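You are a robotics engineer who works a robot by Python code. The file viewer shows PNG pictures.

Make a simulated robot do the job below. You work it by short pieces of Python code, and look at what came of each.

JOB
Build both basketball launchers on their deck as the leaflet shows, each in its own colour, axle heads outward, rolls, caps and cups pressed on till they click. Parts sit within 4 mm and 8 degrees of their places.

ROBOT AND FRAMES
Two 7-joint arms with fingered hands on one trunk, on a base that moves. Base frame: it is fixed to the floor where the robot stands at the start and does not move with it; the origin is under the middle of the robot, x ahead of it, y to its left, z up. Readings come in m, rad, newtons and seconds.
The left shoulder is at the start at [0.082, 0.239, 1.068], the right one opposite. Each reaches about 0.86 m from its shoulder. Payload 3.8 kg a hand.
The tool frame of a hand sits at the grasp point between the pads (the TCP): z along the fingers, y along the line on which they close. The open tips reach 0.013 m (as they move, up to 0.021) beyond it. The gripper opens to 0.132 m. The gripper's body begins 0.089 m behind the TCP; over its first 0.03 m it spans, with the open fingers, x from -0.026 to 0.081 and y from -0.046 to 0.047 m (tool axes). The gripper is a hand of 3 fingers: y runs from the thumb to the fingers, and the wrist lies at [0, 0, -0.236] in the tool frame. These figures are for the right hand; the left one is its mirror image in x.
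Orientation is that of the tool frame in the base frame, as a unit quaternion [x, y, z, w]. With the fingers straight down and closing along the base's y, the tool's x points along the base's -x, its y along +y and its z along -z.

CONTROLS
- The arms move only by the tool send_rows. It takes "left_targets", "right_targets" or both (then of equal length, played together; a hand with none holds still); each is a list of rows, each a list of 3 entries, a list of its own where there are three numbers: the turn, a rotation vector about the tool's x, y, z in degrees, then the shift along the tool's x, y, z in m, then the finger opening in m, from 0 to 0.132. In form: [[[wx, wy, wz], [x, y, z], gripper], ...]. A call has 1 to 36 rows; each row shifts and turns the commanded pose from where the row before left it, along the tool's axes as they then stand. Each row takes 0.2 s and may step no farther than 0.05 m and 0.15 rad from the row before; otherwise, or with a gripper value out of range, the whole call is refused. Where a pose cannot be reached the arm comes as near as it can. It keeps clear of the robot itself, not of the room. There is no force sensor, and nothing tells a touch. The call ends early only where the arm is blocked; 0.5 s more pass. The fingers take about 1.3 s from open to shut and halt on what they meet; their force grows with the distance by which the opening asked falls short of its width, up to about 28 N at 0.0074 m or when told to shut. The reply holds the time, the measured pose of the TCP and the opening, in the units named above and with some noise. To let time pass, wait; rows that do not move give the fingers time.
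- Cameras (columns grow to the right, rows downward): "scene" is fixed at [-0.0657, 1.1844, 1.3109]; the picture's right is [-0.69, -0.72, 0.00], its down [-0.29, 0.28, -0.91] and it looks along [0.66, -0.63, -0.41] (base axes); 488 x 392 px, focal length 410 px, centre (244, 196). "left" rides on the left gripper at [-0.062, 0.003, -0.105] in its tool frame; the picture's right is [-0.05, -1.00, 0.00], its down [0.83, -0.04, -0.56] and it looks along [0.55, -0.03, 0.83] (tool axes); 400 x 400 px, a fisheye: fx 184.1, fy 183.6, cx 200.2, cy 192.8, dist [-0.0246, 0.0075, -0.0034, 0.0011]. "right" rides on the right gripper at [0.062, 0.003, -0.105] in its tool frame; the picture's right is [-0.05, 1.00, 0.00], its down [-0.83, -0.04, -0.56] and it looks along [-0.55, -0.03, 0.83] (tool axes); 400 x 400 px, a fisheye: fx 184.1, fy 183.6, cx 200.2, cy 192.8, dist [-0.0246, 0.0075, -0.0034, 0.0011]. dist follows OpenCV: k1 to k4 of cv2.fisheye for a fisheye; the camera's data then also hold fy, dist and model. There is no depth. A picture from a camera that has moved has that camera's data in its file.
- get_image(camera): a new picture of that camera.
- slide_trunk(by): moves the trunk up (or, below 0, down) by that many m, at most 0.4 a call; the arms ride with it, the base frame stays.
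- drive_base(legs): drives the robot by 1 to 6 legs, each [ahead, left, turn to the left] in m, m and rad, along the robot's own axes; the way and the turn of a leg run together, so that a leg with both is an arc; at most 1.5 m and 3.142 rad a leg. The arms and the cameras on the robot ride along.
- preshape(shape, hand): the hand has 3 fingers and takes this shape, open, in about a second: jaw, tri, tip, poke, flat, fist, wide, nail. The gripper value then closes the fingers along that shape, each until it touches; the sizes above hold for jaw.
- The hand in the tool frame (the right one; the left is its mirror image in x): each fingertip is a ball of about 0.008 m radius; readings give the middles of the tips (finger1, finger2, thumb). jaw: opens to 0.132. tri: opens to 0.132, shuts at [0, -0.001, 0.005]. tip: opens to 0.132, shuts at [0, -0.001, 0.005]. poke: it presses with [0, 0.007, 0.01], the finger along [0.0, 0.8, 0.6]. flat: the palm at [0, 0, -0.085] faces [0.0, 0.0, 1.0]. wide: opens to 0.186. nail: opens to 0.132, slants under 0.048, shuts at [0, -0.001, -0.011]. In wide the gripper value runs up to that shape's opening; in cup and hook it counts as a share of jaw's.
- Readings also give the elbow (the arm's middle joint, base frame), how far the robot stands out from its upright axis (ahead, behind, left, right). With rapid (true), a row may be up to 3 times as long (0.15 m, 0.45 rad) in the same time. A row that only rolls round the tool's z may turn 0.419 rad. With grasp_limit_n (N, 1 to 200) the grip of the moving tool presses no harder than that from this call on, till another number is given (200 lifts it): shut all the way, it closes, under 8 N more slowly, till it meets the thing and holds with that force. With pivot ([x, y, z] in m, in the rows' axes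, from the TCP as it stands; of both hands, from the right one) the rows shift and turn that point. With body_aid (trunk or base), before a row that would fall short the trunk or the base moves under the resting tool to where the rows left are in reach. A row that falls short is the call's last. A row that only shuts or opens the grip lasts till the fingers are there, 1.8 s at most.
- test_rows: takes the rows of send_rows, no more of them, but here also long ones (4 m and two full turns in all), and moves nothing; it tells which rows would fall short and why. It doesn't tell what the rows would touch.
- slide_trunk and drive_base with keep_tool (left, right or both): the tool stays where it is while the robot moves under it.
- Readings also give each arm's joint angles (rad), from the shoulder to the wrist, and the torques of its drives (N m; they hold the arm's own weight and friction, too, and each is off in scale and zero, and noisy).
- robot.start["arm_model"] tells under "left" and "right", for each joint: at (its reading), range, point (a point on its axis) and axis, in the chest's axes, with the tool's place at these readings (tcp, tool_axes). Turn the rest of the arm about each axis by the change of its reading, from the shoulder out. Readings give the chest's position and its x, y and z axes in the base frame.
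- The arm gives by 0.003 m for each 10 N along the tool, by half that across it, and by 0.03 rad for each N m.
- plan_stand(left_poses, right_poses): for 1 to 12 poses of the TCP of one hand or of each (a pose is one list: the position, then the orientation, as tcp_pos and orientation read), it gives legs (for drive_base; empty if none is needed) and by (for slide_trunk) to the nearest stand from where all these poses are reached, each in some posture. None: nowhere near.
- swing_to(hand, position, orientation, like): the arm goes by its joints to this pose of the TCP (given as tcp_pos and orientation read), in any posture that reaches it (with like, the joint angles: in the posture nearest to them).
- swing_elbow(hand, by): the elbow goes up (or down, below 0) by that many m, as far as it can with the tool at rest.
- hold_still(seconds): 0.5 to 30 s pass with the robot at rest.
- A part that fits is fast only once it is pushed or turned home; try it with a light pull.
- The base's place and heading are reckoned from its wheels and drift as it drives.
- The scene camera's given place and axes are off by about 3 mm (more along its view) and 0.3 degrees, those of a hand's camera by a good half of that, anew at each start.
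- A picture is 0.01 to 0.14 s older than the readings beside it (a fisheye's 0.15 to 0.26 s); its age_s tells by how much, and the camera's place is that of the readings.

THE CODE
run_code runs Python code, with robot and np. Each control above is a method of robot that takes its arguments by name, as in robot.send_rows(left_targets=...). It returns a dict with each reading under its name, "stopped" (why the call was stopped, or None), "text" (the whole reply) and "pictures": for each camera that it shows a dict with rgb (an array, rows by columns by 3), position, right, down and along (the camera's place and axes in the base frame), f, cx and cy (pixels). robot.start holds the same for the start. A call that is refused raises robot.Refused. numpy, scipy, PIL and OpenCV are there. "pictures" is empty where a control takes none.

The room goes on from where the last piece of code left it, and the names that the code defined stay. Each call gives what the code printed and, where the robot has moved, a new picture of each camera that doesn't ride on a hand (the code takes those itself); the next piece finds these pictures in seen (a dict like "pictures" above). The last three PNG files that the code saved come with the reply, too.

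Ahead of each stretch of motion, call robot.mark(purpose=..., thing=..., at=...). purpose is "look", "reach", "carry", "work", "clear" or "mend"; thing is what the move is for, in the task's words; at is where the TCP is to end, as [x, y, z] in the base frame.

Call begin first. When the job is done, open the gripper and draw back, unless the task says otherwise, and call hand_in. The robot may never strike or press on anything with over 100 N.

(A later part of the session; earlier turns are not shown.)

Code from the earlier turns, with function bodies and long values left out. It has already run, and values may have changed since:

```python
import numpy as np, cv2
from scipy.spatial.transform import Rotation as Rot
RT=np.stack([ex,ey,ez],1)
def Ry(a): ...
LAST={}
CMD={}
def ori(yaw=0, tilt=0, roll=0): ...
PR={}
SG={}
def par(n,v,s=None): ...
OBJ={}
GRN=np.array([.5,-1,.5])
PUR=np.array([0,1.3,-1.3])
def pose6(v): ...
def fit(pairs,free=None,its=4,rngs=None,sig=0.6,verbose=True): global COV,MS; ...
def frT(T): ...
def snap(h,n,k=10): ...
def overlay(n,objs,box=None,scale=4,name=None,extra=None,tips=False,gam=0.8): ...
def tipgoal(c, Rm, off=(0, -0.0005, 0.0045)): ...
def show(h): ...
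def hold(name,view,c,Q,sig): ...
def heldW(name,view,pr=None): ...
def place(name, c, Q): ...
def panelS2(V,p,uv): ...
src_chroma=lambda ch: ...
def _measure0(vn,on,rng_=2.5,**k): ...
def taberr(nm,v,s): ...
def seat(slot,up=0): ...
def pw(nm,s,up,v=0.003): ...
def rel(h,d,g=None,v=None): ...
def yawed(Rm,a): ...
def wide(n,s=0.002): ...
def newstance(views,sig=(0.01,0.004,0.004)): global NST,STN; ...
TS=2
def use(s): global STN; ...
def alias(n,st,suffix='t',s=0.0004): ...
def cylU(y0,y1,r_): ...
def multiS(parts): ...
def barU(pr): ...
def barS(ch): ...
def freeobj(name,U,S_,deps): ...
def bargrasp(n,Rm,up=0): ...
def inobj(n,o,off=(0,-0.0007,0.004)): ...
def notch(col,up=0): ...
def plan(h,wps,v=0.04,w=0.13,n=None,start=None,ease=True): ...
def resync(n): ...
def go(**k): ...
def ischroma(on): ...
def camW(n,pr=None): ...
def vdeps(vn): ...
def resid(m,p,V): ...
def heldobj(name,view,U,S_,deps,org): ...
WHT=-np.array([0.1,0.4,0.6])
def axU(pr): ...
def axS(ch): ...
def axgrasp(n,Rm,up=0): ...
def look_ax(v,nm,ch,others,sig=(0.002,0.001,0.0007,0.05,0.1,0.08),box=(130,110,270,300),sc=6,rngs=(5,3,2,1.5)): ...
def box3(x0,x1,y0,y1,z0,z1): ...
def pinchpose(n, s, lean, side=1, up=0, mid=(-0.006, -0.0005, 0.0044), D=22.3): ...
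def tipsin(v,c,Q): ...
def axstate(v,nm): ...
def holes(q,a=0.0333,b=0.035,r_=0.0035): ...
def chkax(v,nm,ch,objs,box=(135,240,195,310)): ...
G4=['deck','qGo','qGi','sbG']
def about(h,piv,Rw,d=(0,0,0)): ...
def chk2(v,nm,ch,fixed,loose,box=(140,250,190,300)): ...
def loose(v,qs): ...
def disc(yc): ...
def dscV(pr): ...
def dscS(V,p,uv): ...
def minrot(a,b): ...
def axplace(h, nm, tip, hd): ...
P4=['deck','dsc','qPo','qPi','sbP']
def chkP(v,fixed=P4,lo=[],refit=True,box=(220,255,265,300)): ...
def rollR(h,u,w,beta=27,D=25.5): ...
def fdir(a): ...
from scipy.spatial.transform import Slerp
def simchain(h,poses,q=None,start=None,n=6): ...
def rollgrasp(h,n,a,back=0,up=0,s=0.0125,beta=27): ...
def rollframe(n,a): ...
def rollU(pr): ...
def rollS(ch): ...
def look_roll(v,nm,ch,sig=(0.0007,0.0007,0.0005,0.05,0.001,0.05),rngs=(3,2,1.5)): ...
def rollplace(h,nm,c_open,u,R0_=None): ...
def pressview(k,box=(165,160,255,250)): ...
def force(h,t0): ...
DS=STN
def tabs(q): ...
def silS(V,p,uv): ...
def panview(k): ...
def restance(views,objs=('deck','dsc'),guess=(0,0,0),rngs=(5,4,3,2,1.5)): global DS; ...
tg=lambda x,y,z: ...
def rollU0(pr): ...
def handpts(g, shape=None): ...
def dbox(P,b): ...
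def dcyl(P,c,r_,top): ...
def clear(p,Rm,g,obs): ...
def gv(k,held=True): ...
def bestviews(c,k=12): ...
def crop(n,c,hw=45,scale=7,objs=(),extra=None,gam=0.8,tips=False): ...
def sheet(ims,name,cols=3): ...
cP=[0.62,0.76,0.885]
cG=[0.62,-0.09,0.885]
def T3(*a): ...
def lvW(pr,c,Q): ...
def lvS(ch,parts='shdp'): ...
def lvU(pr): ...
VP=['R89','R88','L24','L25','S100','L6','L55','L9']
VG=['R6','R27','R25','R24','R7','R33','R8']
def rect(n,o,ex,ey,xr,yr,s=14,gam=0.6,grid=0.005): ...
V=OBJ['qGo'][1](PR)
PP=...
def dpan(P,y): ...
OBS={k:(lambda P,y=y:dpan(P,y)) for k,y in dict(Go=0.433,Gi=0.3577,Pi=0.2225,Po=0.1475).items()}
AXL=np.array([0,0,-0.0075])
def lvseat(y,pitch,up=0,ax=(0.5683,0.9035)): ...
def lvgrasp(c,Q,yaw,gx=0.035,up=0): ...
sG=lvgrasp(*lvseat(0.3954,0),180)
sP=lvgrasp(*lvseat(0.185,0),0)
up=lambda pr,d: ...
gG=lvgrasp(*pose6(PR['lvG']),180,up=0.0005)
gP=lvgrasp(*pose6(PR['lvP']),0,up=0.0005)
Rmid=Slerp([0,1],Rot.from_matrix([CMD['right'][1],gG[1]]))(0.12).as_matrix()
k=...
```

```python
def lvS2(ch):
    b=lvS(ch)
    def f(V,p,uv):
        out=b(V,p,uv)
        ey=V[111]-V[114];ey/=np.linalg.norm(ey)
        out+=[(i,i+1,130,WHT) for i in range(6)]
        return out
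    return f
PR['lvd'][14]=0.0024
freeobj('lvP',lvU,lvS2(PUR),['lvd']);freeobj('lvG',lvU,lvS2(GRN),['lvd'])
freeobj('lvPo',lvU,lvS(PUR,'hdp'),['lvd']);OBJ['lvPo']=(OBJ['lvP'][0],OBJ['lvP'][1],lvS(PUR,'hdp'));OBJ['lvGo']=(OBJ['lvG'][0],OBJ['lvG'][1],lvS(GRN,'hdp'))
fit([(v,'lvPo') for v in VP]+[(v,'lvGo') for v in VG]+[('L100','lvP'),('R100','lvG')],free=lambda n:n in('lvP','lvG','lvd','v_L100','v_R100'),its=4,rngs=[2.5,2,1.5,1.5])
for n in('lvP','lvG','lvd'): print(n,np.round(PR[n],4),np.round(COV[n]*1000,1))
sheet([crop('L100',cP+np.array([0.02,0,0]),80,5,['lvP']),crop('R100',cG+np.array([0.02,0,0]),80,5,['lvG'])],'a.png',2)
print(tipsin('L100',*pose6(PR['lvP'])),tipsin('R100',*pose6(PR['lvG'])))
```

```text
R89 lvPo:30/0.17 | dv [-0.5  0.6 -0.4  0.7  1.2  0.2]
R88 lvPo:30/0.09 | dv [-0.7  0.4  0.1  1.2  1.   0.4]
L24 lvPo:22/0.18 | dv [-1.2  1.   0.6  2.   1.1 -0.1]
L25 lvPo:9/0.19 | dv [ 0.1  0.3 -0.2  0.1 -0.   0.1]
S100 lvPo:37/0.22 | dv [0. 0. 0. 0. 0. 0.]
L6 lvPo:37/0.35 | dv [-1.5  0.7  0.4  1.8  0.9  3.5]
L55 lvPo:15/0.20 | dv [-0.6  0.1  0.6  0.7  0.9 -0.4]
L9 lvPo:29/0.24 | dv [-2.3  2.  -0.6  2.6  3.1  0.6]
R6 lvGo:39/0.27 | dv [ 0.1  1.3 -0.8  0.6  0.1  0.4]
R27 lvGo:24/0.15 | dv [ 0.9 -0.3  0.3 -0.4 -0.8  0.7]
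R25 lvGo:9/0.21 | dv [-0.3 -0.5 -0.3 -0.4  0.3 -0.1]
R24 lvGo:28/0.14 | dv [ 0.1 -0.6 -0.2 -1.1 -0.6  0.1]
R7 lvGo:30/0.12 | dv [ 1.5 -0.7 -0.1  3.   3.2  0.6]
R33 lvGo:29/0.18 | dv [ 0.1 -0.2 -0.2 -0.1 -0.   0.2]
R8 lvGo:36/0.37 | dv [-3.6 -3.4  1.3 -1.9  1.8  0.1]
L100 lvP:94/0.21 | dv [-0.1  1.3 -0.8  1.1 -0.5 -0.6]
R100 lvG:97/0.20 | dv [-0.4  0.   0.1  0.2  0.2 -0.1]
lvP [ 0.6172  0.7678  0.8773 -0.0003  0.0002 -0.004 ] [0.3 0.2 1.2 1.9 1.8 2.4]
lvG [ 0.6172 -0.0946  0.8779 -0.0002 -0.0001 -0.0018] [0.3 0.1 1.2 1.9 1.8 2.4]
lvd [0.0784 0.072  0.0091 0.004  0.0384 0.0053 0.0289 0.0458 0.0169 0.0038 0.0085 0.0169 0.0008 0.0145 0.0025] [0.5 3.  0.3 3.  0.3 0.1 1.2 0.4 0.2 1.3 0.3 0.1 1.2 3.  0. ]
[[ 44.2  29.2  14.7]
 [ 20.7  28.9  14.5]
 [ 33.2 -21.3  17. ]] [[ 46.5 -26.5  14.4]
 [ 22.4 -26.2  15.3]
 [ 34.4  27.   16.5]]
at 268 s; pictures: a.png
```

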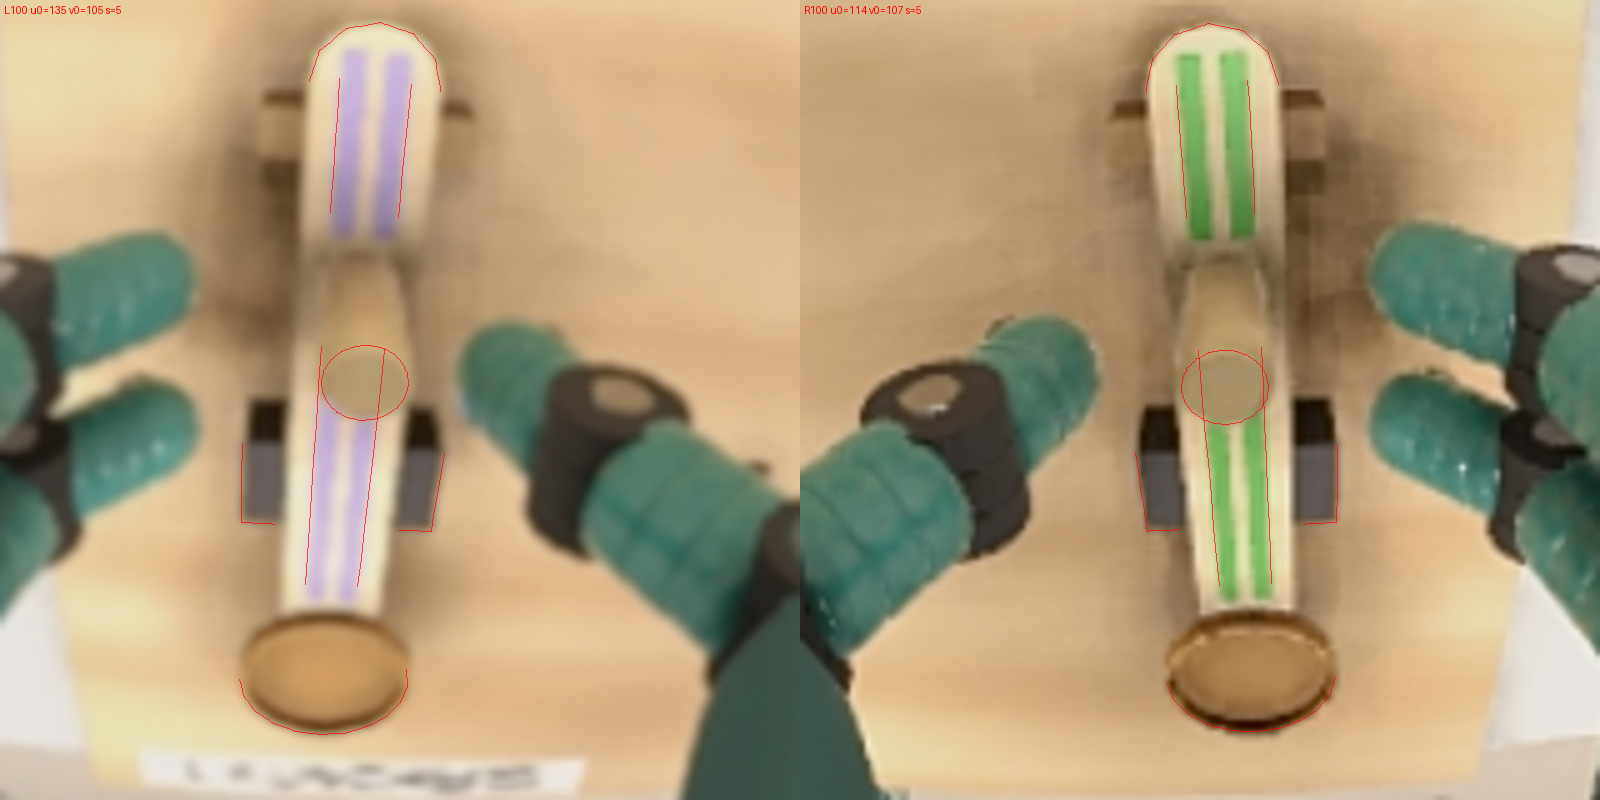

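```python
for n in('lvP','lvG'): PR[n][2]=SG[n][0][2]=0.8768;SG[n][1][2]=0.0002
fit([(v,'lvPo') for v in VP]+[(v,'lvGo') for v in VG]+[('L100','lvP'),('R100','lvG')],free=lambda n:n in('lvP','lvG','lvd','v_L100','v_R100'),its=3,rngs=[2,1.5,1.5],verbose=False)
for n in('lvP','lvG','lvd','v_L100','v_R100'): print(n,np.round(PR[n],4))
resync('L100');resync('R100')
gG=lvgrasp(*pose6(PR['lvG']),180,gx=0.0345,up=0.0002);gP=lvgrasp(*pose6(PR['lvP']),0,gx=0.0345,up=0.0002)
robot.mark(purpose='reach',thing='green lever and purple lever',at=gG[0].tolist())
go(right=[(gG[0],gG[1],0.028,0.008)],left=[(gP[0],gP[1],0.028,0.008)]);snap('left','L101');snap('right','R101')
fit([('L101','lvP'),('R101','lvG')],free=lambda n:n in('v_L101','v_R101'),its=4,rngs=[3,2,1.5,1.5])
print(tipsin('L101',*pose6(PR['lvP'])),tipsin('R101',*pose6(PR['lvG'])))
sheet([crop('L101',cP+np.array([0.02,0,0]),80,5,['lvP'],tips=True),crop('R101',cG+np.array([0.02,0,0]),80,5,['lvG'],tips=True)],'a.png',2)
```

```text
lvP [ 0.6173  0.7678  0.8766 -0.0002  0.0006 -0.0044]
lvG [ 0.6173 -0.0946  0.877  -0.0002 -0.0005 -0.0019]
lvd [ 0.0783  0.072   0.0091  0.004   0.0384  0.0053  0.0297  0.0459  0.0169  0.0045  0.0085  0.0169 -0.      0.0145  0.0025]
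v_L100 [ 0.      0.0012 -0.0007  0.0011 -0.0006 -0.0007]
v_R100 [-0.0003  0.      0.      0.0002  0.0001 -0.0002]
resync left [650.3 771.8 897.7] d [-1.9  3.4 -0. ] [0.08 0.25 0.42]
resync right [651.5 -95.4 898. ] d [-0.7 -0.4 -0.4] [-0.11  0.07 -0.12]
left t 270.1 at [651.7 766.9 879.5] err [-0.1 -1.2  0.2] rot [ 0.06  0.31 -0.32] grip 0.028 
    q [0.759, 1.377, -0.653, 1.632, -1.691, 1.508, -1.18] tq [11.21, 11.31, 6.32, 0.22, 0.04, 0.01, 0.01] 
    tips [[-12.9, 22.1, 4.5], [12.3, 22.8, 5.4], [-0.4, -23.1, 4.0]]
right t 270.1 at [653.2 -95.3 880.1] err [ 1.4 -0.1  0.4] rot [-0.1   0.04 -0.23] grip 0.0288 
    q [0.813, 1.307, -0.67, 1.672, -1.735, 1.55, -1.087] tq [11.01, 11.68, 5.59, 1.38, 0.05, -0.03, -0.07] 
    tips [[12.0, 22.8, 5.7], [-12.0, 21.8, 5.4], [-0.3, -22.7, 3.4]]
L101 lvP:103/0.19 | dv [-0.5  1.2 -0.5  0.9 -0.3 -0.7]
R101 lvG:109/0.26 | dv [ 0.3 -0.2 -0.5  0.2 -1.  -0.1]
[[ 47.2  22.5  -1.8]
 [ 22.   23.4  -2.6]
 [ 34.3 -22.6  -1.4]] [[ 46.8 -23.5  -3.1]
 [ 22.8 -22.4  -2.8]
 [ 34.6  22.1  -0.9]]
at 270 s; pictures: scene, a.png
```

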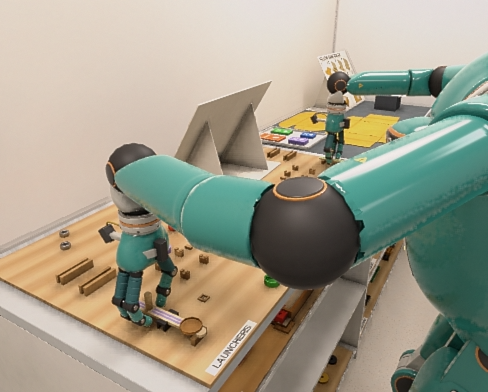

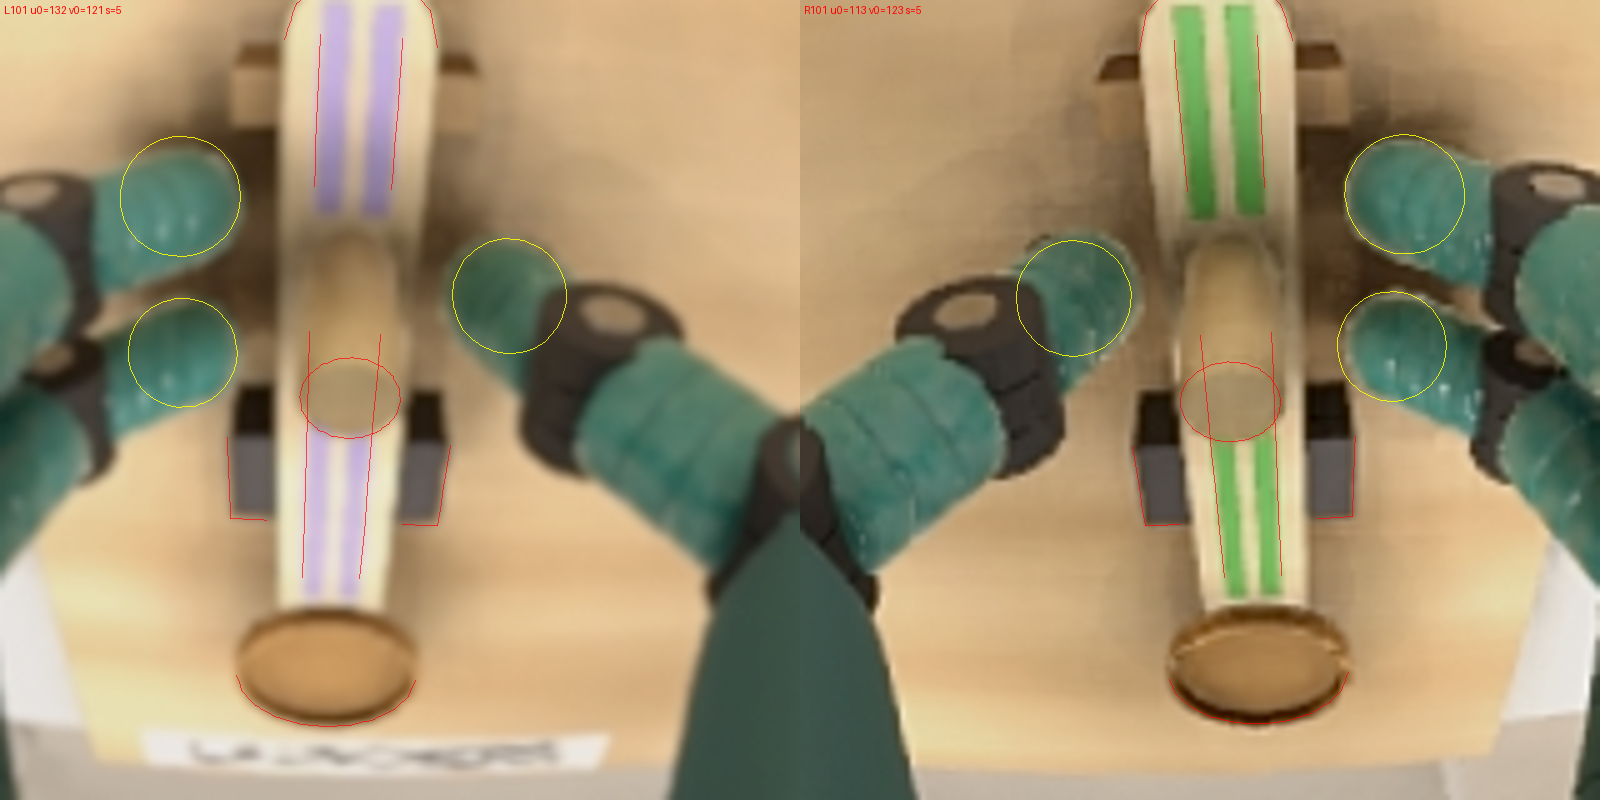

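```python
resync('L101');resync('R101')
go(grip={'left':0.0,'right':0.0},grasp_limit_n=7);snap('left','L102');snap('right','R102')
for v,n,hn,ch in(('L102','lvP','hlP',PUR),('R102','lvG','hlG',GRN)):
    PR['v_'+v][:]=PR['v_'+v[0]+'101'];hold(hn,v,*pose6(PR[n]),[0.003]*3+[0.1]*3);o=heldobj(hn,v,lvU,lvS2(ch),['lvd'],np.zeros(3))
    fit([(v,o)],free=lambda m:m==hn,its=4,rngs=[4,3,2,1.5]);print(np.round(PR[hn][:3]*1000,1),np.round(np.degrees(PR[hn][3:]),1),tipsin(v,*heldW(hn,v)).tolist())
sheet([crop('L102',cP+np.array([0.02,0,0]),80,5,['hlP@L102'],tips=True),crop('R102',cG+np.array([0.02,0,0]),80,5,['hlG@R102'],tips=True)],'a.png',2)
```

```text
resync left [651.4 768.1 879.3] d [-0.4  0.  -0. ] [ 0.1   0.32 -0.42]
resync right [652.1 -95.3 879.5] d [ 0.4 -0.1 -0.1] [-0.1   0.03 -0.19]
left t 271.6 at [651.7 766.9 879.5] err [ 0.3 -1.3  0.2] rot [-0.03 -0.01  0.1 ] grip 0.014 
    q [0.759, 1.377, -0.653, 1.632, -1.691, 1.508, -1.18] tq [11.06, 10.6, 6.39, 0.34, 0.04, -0.03, -0.02] 
    tips [[-11.8, 14.6, 5.1], [12.1, 14.3, 5.3], [0.7, -15.4, 3.8]]
right t 271.6 at [653.2 -95.3 880.2] err [1.  0.  0.7] rot [ 0.    0.02 -0.05] grip 0.0146 
    q [0.813, 1.307, -0.67, 1.672, -1.735, 1.55, -1.087] tq [10.92, 11.29, 5.56, 0.88, 0.06, -0.14, -0.12] 
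    tips [[12.7, 16.1, 4.8], [-12.7, 15.4, 4.8], [-0.8, -15.1, 3.6]]
L102 hlP@L102:102/0.18 | dv [-0.5  1.2 -0.5  0.9 -0.3 -0.7]
[34.   0.3  2.5] [ 0.8  0.1 -0.6] [[45.8, 14.4, -3.0], [21.9, 14.1, -3.1], [33.3, -15.6, -1.3]]
R102 hlG@R102:106/0.18 | dv [ 0.3 -0.2 -0.5  0.2 -1.  -0.1]
[-35.1   0.8   2.7] [ 0.4  0.7 -0.8] [[48.0, -14.8, -1.4], [22.6, -14.4, -1.7], [34.1, 16.2, -0.7]]
at 272 s; pictures: scene, a.png
```

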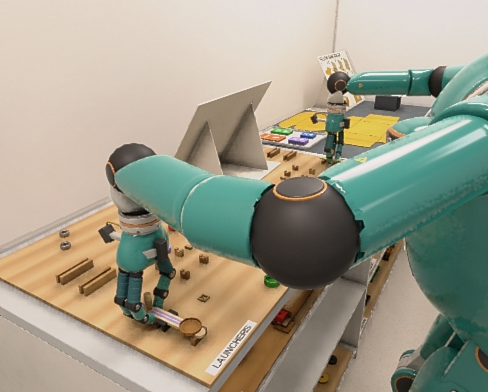

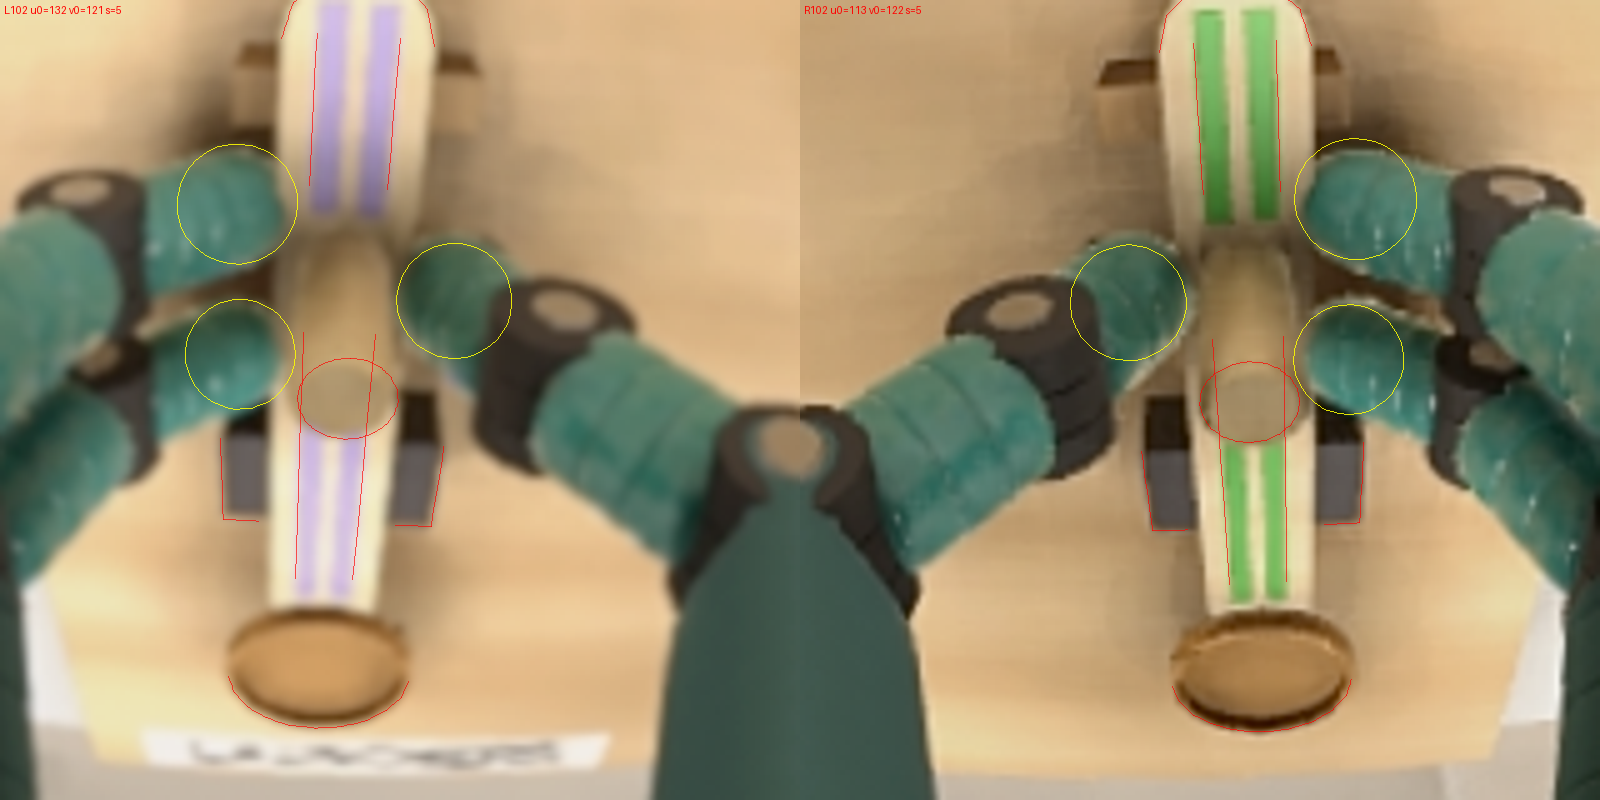

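```python
lu=[rel('left',[0,0,0.02],v=0.012),rel('left',[-0.02,-0.07,0.075])]
ru=[rel('right',[0,0,0.02],v=0.012),rel('right',[-0.01,0.06,0.078])]
use(DS)
sG=place('hlG',*lvseat(0.3954,0))
robot.mark(purpose='carry',thing='green lever',at=sG[0].tolist())
k=dict(left=lu,right=ru+[(sG[0]+RT@[0,-0.02,0.045],sG[1],None),(sG[0]+RT@[0,0,0.018],sG[1],None,0.015)])
if go(test=True,**k):
    go(**k);snap('right','R103');snap('left','L103')
    o=heldobj('hlG','R103',lvU,lvS2(GRN),['lvd'],np.zeros(3))
    fit([('R103',o)],free=lambda m:m=='hlG',its=4,rngs=[4,3,2,1.5]);print(np.round(PR['hlG'][:3]*1000,1),np.round(np.degrees(PR['hlG'][3:]),1))
    overlay('R103',[o,'deck','dsc','qGo','qGi','sxG','srG','sbG'],(40,40,360,360),4,'a.png')
```

```text
20 rows: ['every row is in reach']
left t 275.8 at [624.5 692.8 953.3] err [ 2.3 -1.3 -1. ] rot [-0.03 -0.01  0.1 ] grip 0.014 
    q [0.885, 1.401, -0.611, 1.861, -1.606, 1.672, -0.93] tq [11.71, 9.08, 6.35, -0.11, 0.09, 0.0, -0.04] 
    tips [[-11.8, 14.6, 5.1], [12.1, 14.3, 5.3], [0.7, -15.4, 3.8]]
right t 275.8 at [603.6 396.6 933.1] err [ 0.3 -0.   1. ] rot [ 0.61 -0.17  0.31] grip 0.015 
    q [1.574, 0.318, -1.187, 1.566, -1.728, 1.649, -0.038] tq [15.49, 4.07, 6.02, 1.04, -0.08, -0.2, -0.17] 
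    tips [[12.7, 16.1, 4.8], [-12.2, 14.9, 5.7], [-0.8, -15.1, 3.6]]
R103 hlG@R103:90/0.20 | dv [0. 0. 0. 0. 0. 0.]
[-34.2   0.    2.3] [-0.5 -0.2 -1.6]
at 276 s; pictures: scene, a.png
```

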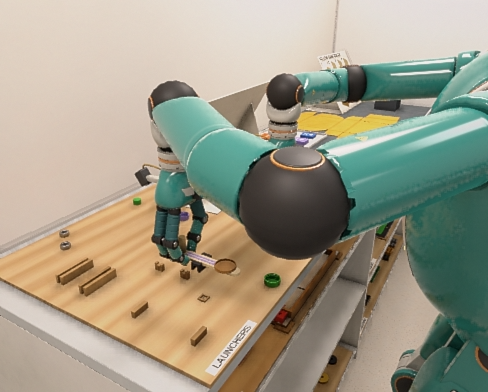

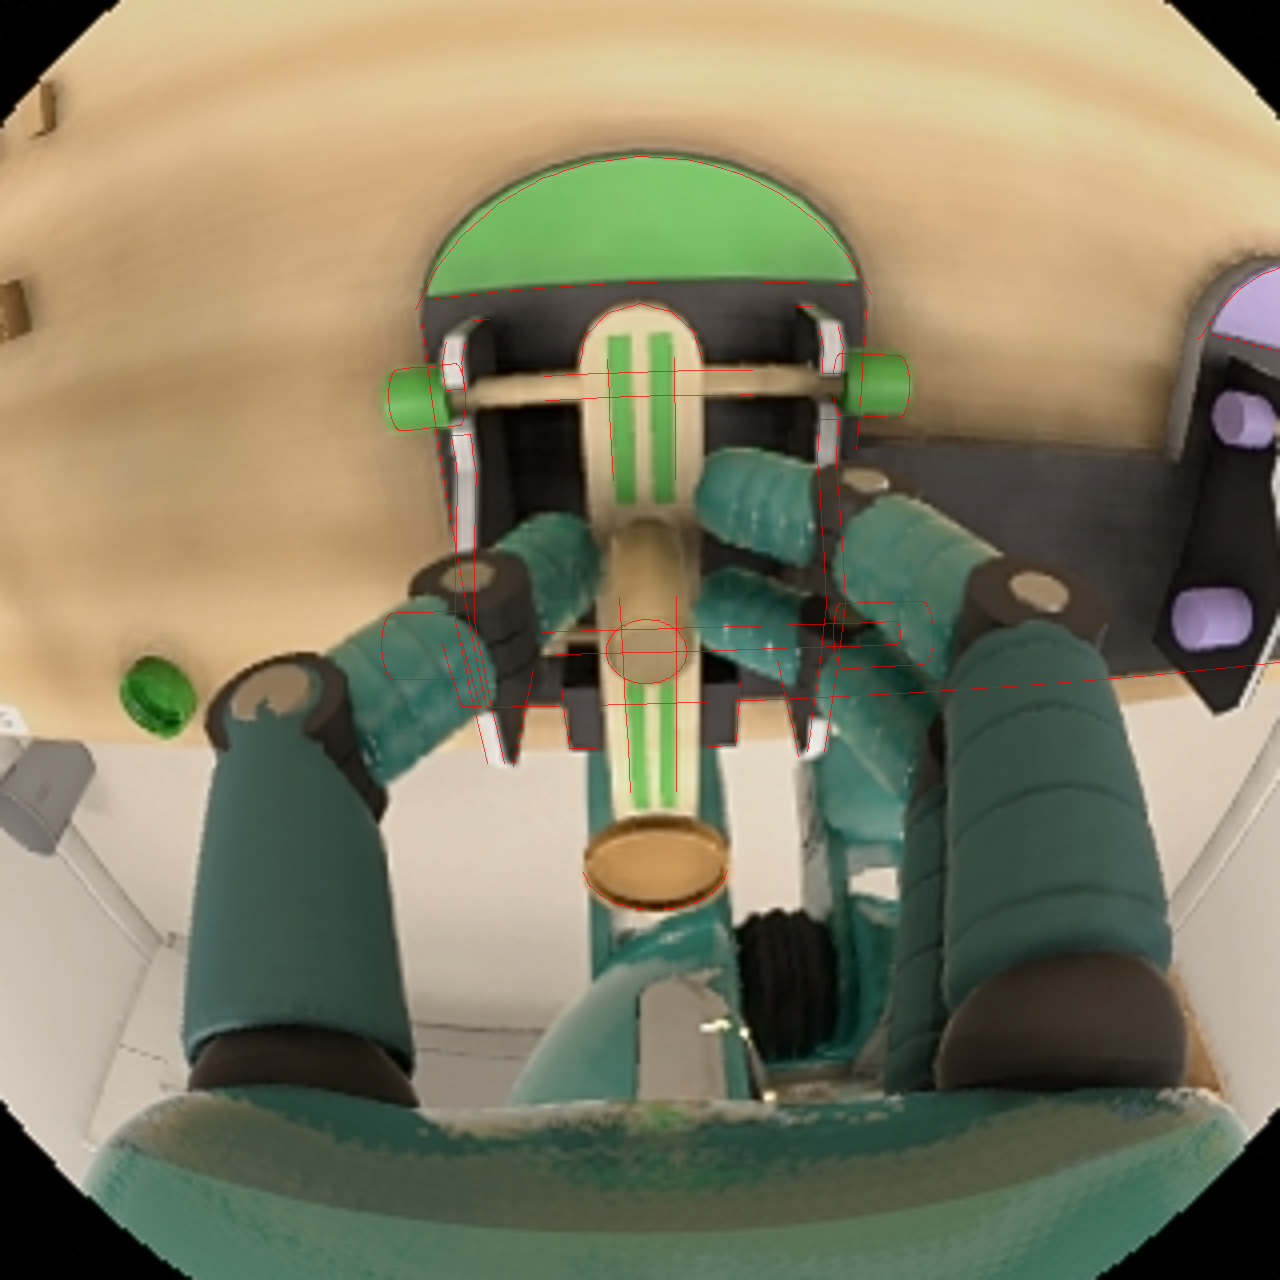

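```python
SG['v_R103'][1][:]=[0.0015]*3+[0.004]*3
fit([('R103',x) for x in ['deck','dsc','qGo','qGi']],free=lambda n:n=='v_R103',its=4,rngs=[3,2,1.5,1.5])
fit([('R103',o)],free=lambda m:m=='hlG',its=2,rngs=[2,1.5]);c,Q=heldW('hlG','R103');print(np.round(c,4),np.round(c+Q@AXL,4),np.round(np.degrees(Rot.from_matrix(Q).as_rotvec()),1))
print(tipsin('R103',c,Q))
overlay('R103',[o,'deck','dsc','qGo','qGi','sxG','srG','sbG'],(130,110,280,260),8,'a.png',gam=0.6)
```

```text
R103 deck:95/0.18 dsc:59/0.51 qGo:46/0.20 qGi:16/0.15 | dv [-0.8 -0.2 -0.1 -0.4  0.4 -1.1]
R103 hlG@R103:91/0.19 | dv [-0.8 -0.2 -0.1 -0.4  0.4 -1.1]
[0.5677 0.3961 0.9302] [0.5678 0.3961 0.9227] [-0.3 -1.1 -0.4]
[[ 47.2 -14.9  -2.8]
 [ 22.3 -14.3  -3.6]
 [ 33.   15.9  -1.3]]
at 276 s; pictures: a.png
```

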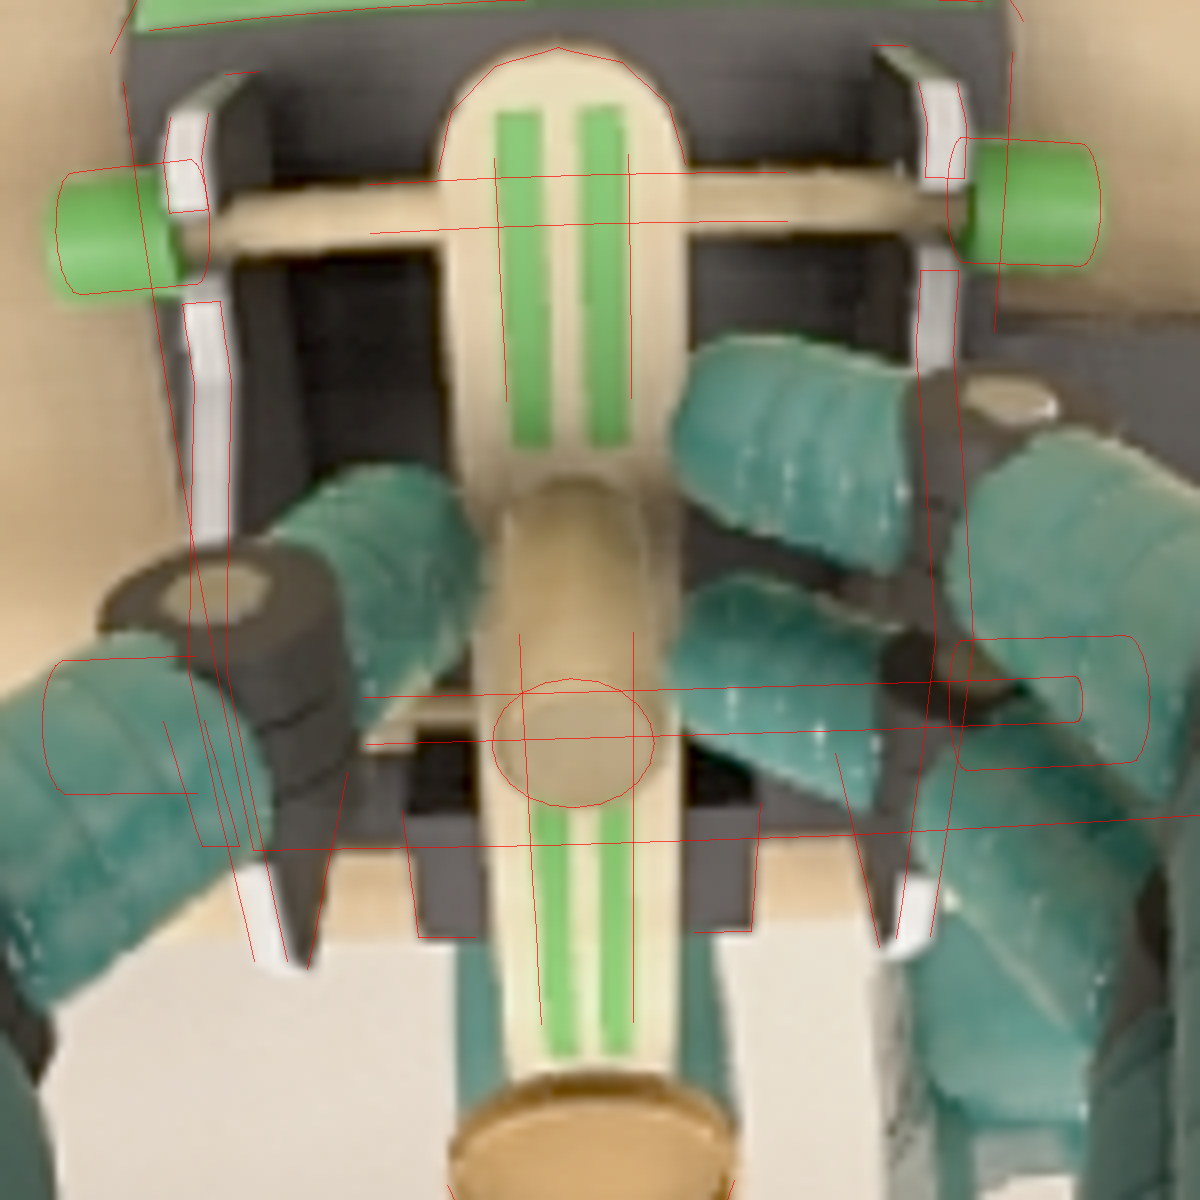

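```python
resync('R103')
sG=place('hlG',*lvseat(0.3957,-0.5,0.0012))
robot.mark(purpose='carry',thing='green lever',at=sG[0].tolist())
tq0={'right':np.array(LAST['right_joint torques'])}
go(right=[(sG[0],sG[1],None,0.005)]);snap('right','R104');force('right',tq0['right'])
SG['v_R104'][1][:]=[0.0015]*3+[0.004]*3;PR['v_R104'][:]=PR['v_R103']
fit([('R104',x) for x in ['deck','dsc','qGo','qGi']],free=lambda n:n=='v_R104',its=4,rngs=[3,2,1.5,1.5])
o=heldobj('hlG','R104',lvU,lvS2(GRN),['lvd'],np.zeros(3))
fit([('R104',o)],free=lambda m:m=='hlG',its=3,rngs=[3,2,1.5]);c,Q=heldW('hlG','R104');print(np.round(c,4),np.round(c+Q@AXL,4),np.round(np.degrees(Rot.from_matrix(Q).as_rotvec()),1))
overlay('R104',[o,'deck','dsc','qGo','qGi','sxG','srG','sbG'],(120,100,290,270),7,'a.png',gam=0.6)
```

```text
resync right [601.8 396.7 933. ] d [-1.5  0.1  1. ] [ 0.6  -0.16  0.33]
right t 277.5 at [603.5 395.5 915.2] err [ 1.1 -1.   0.5] rot [-0.64 -0.09 -0.34] grip 0.015 
    q [1.55, 0.305, -1.211, 1.548, -1.747, 1.627, -0.049] tq [15.51, 3.63, 5.49, 1.57, 0.07, -0.05, -0.1] 
    tips [[12.7, 16.1, 4.8], [-12.2, 14.9, 5.7], [-0.8, -15.1, 3.6]]
right F [-0.9 -0.5 -0.3] Jy [ 0.13 -0.38  0.21  0.08  0.01 -0.24 -0.  ] res [ 0.36 -0.27 -0.27  0.33 -0.06  0.02  0.07]
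R104 deck:92/0.16 dsc:67/0.47 qGo:56/0.26 qGi:19/0.21 | dv [-1.7  0.3 -1.   0.2 -0.3 -1.9]
R104 hlG@R104:97/0.20 | dv [-1.7  0.3 -1.   0.2 -0.3 -1.9]
[0.5677 0.3964 0.9117] [0.5677 0.3963 0.9042] [-0.8 -0.3 -0.4]
at 278 s; pictures: scene, a.png
```

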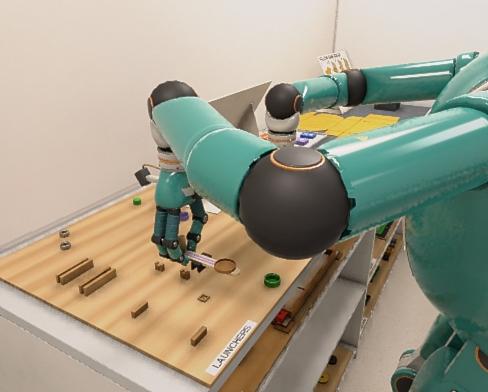

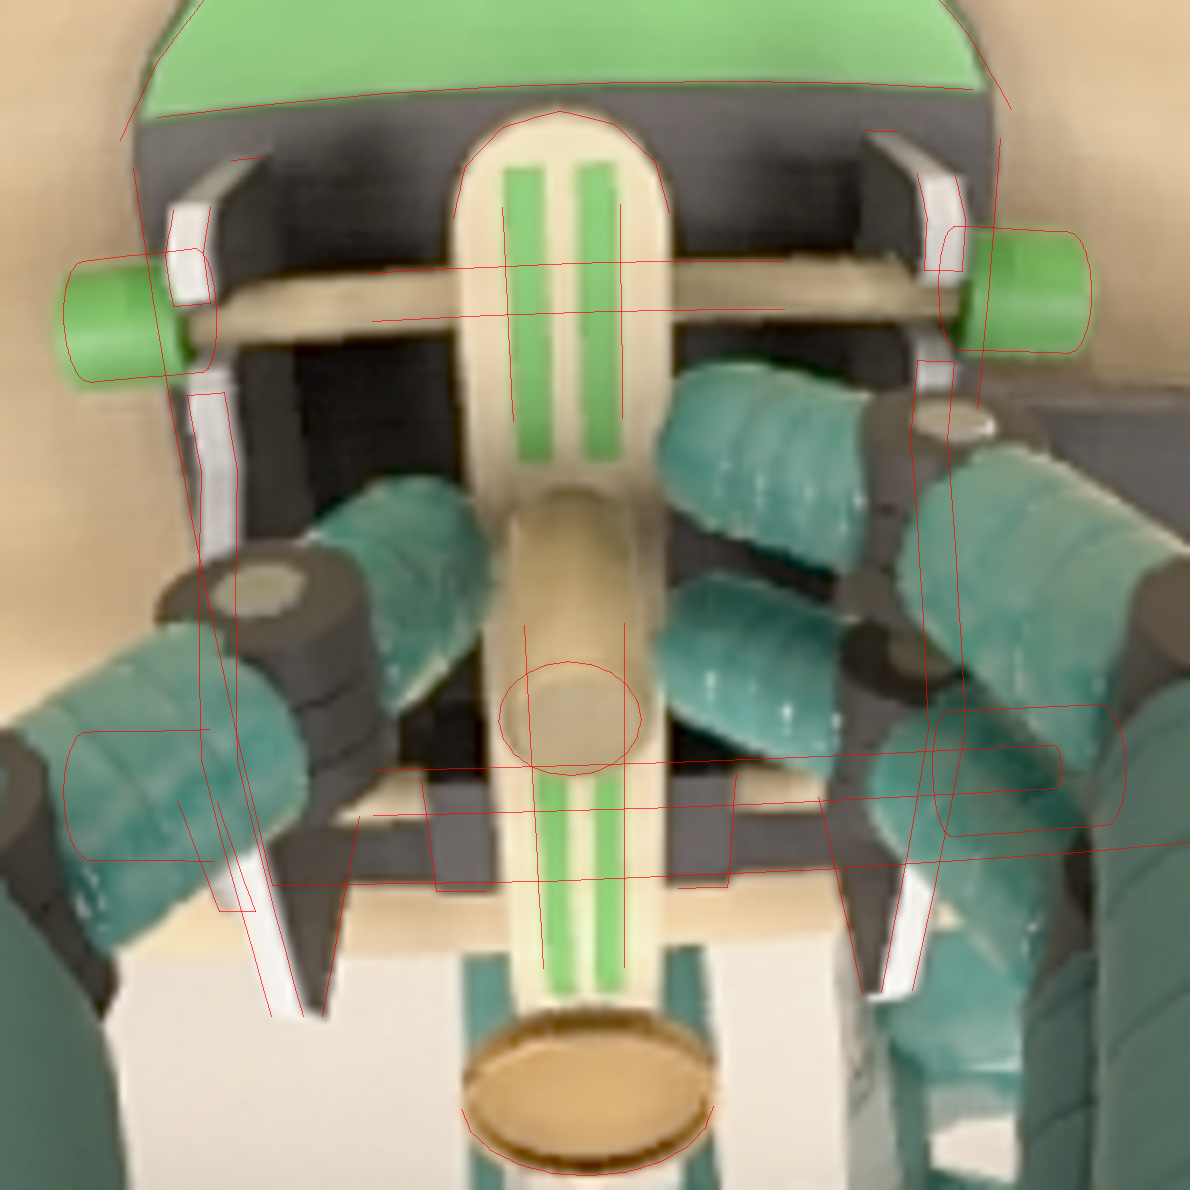

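```python
resync('R104')
robot.mark(purpose='clear',thing='green lever',at=(CMD['right'][0]+[0,0,0.05]).tolist())
go(grip={'right':0.0215},rest=3);snap('right','R105')
overlay('R105',['qGo','qGi','sxG'],(120,100,290,270),6,'a.png',gam=0.6)
```

```text
resync right [601.8 397.  913.9] d [-0.6  0.5 -0.8] [-0.61 -0.14 -0.42]
right t 278.9 at [603.5 395.4 915.4] err [ 1.7 -1.5  1.5] rot [-0.03  0.05  0.08] grip 0.0215 
    q [1.55, 0.305, -1.211, 1.548, -1.747, 1.627, -0.049] tq [15.77, 3.52, 5.57, 1.03, 0.09, -0.13, -0.16] 
    tips [[11.5, 19.3, 5.6], [-13.4, 19.1, 5.0], [0.4, -19.2, 3.9]]
at 279 s; pictures: scene, a.png
```

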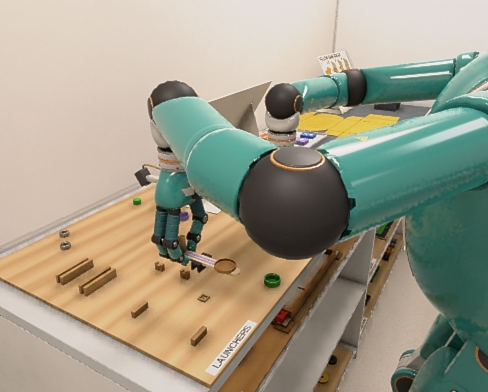

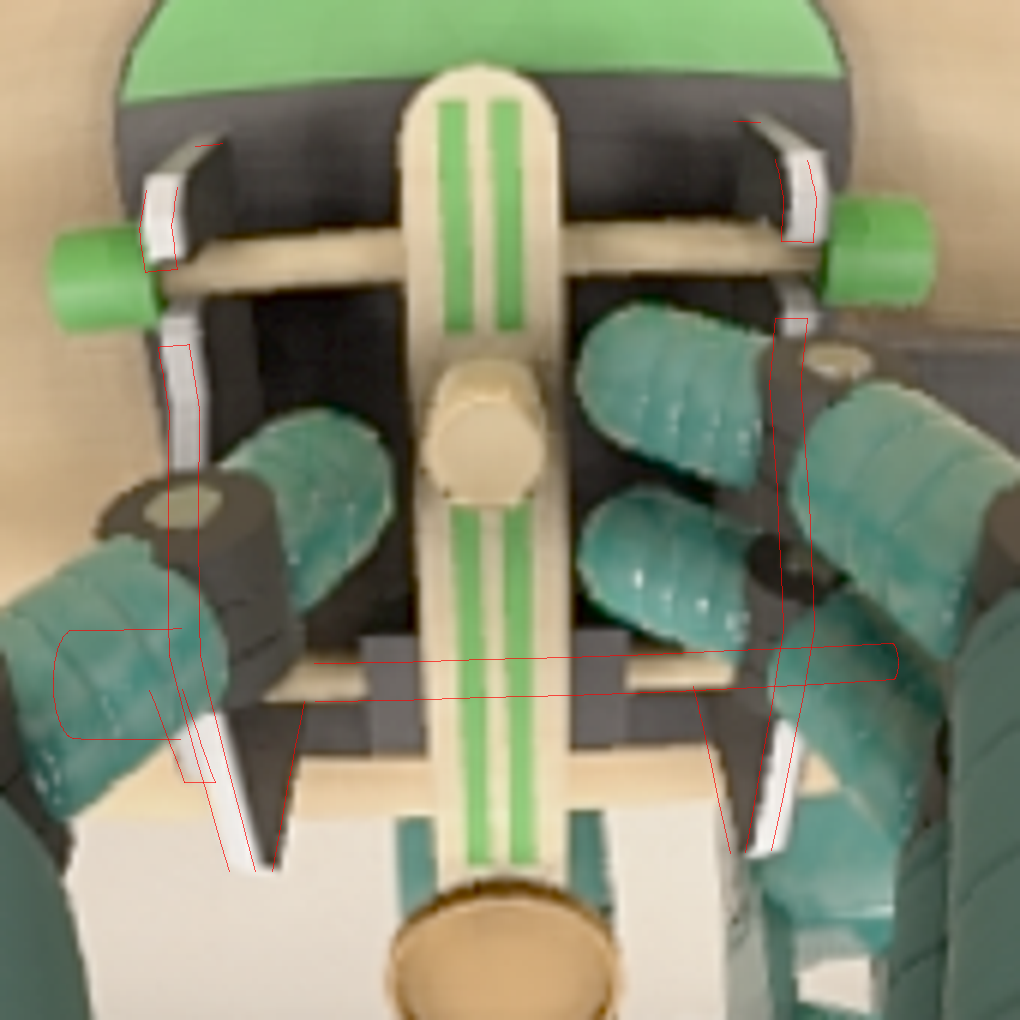

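```python
SG['v_R105'][1][:]=[0.0015]*3+[0.004]*3;PR['v_R105'][:]=PR['v_R104']
fit([('R105',x) for x in ['deck','dsc','qGo','qGi']],free=lambda n:n=='v_R105',its=3,rngs=[2,1.5,1.5])
def seated(name,y,ch,pitch=17):
    c,Q=lvseat(y,pitch);par(name,np.r_[c,0,np.radians(pitch),0],[0.002,0.003,0.002,0.02,0.1,0.05]);freeobj(name,lvU,lvS2(ch),['lvd'])
def lvrep(name):
    c,Q=pose6(PR[name]);print(name,'axle pt',np.round(c+Q@AXL,4),'angles',np.round(np.degrees(PR[name][3:]),1),'peg top',np.round(c+Q@[PR['lvd'][4],0,PR['lvd'][6]],4),'dish',np.round(c+Q@[-PR['lvd'][7],0,0],4))
seated('slG',0.396,GRN)
fit([('R105','slG')],free=lambda n:n=='slG',its=5,rngs=[5,4,3,2,1.5]);lvrep('slG')
overlay('R105',['slG'],(120,100,290,290),5,'a.png',gam=0.6)
NU=[[0.78,0.45,0.865],[0.95,0.70,0.865],[1.0,0.67,0.865],[0.915,-0.06,0.865]]
for c in NU: bestviews(c,7);print()
```

```text
R105 deck:90/0.21 dsc:67/0.49 qGo:63/0.23 qGi:23/0.21 | dv [-1.8  0.2 -0.8  0.7 -0.6 -2. ]
R105 slG:111/0.22 | dv [-1.8  0.2 -0.8  0.7 -0.6 -2. ]
slG axle pt [0.5686 0.3963 0.9039] angles [-0.6 15.9 -0.2] peg top [0.6158 0.3964 0.9292] dish [0.5265 0.3966 0.9237]
(np.float64(0.124), 'L70', 45, [236.0, 331.0], [0.82, 0.44, 0.98], 2)
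(np.float64(0.124), 'L71', 45, [236.0, 331.0], [0.82, 0.44, 0.98], 2)
(np.float64(0.14), 'L69', 31, [235.0, 285.0], [0.79, 0.43, 1.0], 2)
(np.float64(0.165), 'L57', 49, [96.0, 78.0], [0.71, 0.52, 0.99], 2)
(np.float64(0.165), 'L58', 49, [95.0, 78.0], [0.71, 0.52, 0.99], 2)
(np.float64(0.178), 'L56', 47, [110.0, 76.0], [0.71, 0.53, 1.01], 2)
(np.float64(0.201), 'R35', 58, [372.0, 129.0], [0.62, 0.46, 0.98], 4)

(np.float64(0.151), 'L17', 46, [86.0, 104.0], [0.86, 0.66, 0.98], 2)
(np.float64(0.151), 'L18', 47, [82.0, 101.0], [0.86, 0.66, 0.98], 2)
(np.float64(0.193), 'L10', 58, [34.0, 114.0], [0.8, 0.66, 0.98], 2)
(np.float64(0.193), 'L9', 59, [32.0, 113.0], [0.8, 0.66, 0.98], 2)
(np.float64(0.194), 'L11', 59, [33.0, 115.0], [0.8, 0.66, 0.98], 2)
(np.float64(0.243), 'L6', 55, [76.0, 71.0], [0.81, 0.68, 1.06], 2)
(np.float64(0.244), 'L8', 55, [77.0, 71.0], [0.81, 0.68, 1.06], 2)

(np.float64(0.312), 'R90', 43, [335.0, 178.0], [0.72, 0.59, 0.98], 2)
(np.float64(0.313), 'R89', 43, [335.0, 178.0], [0.72, 0.59, 0.98], 2)
(np.float64(0.314), 'L70', 38, [99.0, 125.0], [0.82, 0.44, 0.98], 2)
(np.float64(0.314), 'L71', 38, [99.0, 125.0], [0.82, 0.44, 0.98], 2)
(np.float64(0.332), 'R88', 40, [326.0, 172.0], [0.71, 0.57, 1.0], 2)
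(np.float64(0.333), 'L5', 44, [296.0, 89.0], [0.9, 0.81, 1.15], 2)
(np.float64(0.345), 'L69', 36, [111.0, 121.0], [0.79, 0.43, 1.0], 2)

(np.float64(0.173), 'R18', 20, [138.0, 182.0], [0.85, -0.16, 0.99], 2)
(np.float64(0.174), 'R17', 20, [137.0, 183.0], [0.85, -0.16, 0.99], 2)
(np.float64(0.196), 'R9', 35, [90.0, 184.0], [0.8, -0.15, 0.99], 2)
(np.float64(0.199), 'R10', 35, [88.0, 187.0], [0.8, -0.16, 0.99], 2)
(np.float64(0.203), 'R11', 36, [85.0, 186.0], [0.79, -0.16, 0.99], 2)
(np.float64(0.253), 'R8', 33, [103.0, 149.0], [0.79, -0.15, 1.06], 2)
(np.float64(0.312), 'R38', 45, [319.0, 269.0], [0.73, 0.16, 0.98], 2)
at 279 s; pictures: a.png
```

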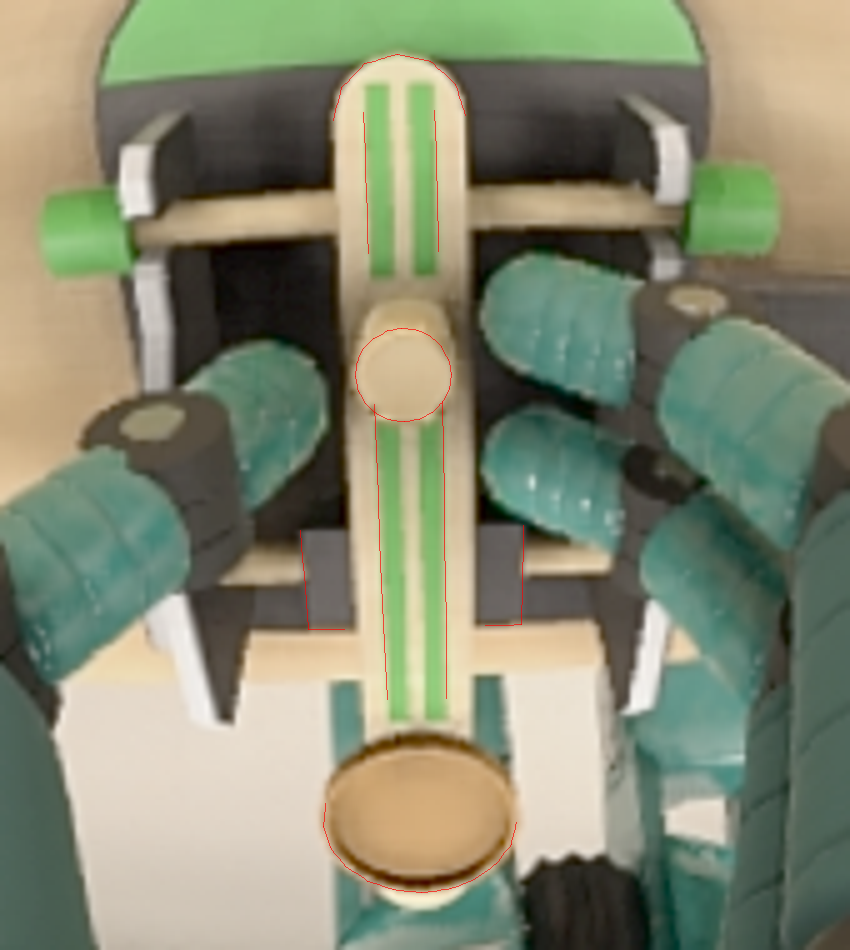

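```python
sheet([crop(n,NU[i],28,7) for i,n in((0,'L70'),(0,'L69'),(0,'L57'),(0,'R88'),(1,'L17'),(1,'L9'),(1,'L6'),(1,'R89'),(2,'R89'),(2,'L70'),(2,'L5'),(2,'S100'),(3,'R18'),(3,'R9'),(3,'R8'),(3,'R38'))],'a.png',4)
```

```text
at 279 s; pictures: a.png
```

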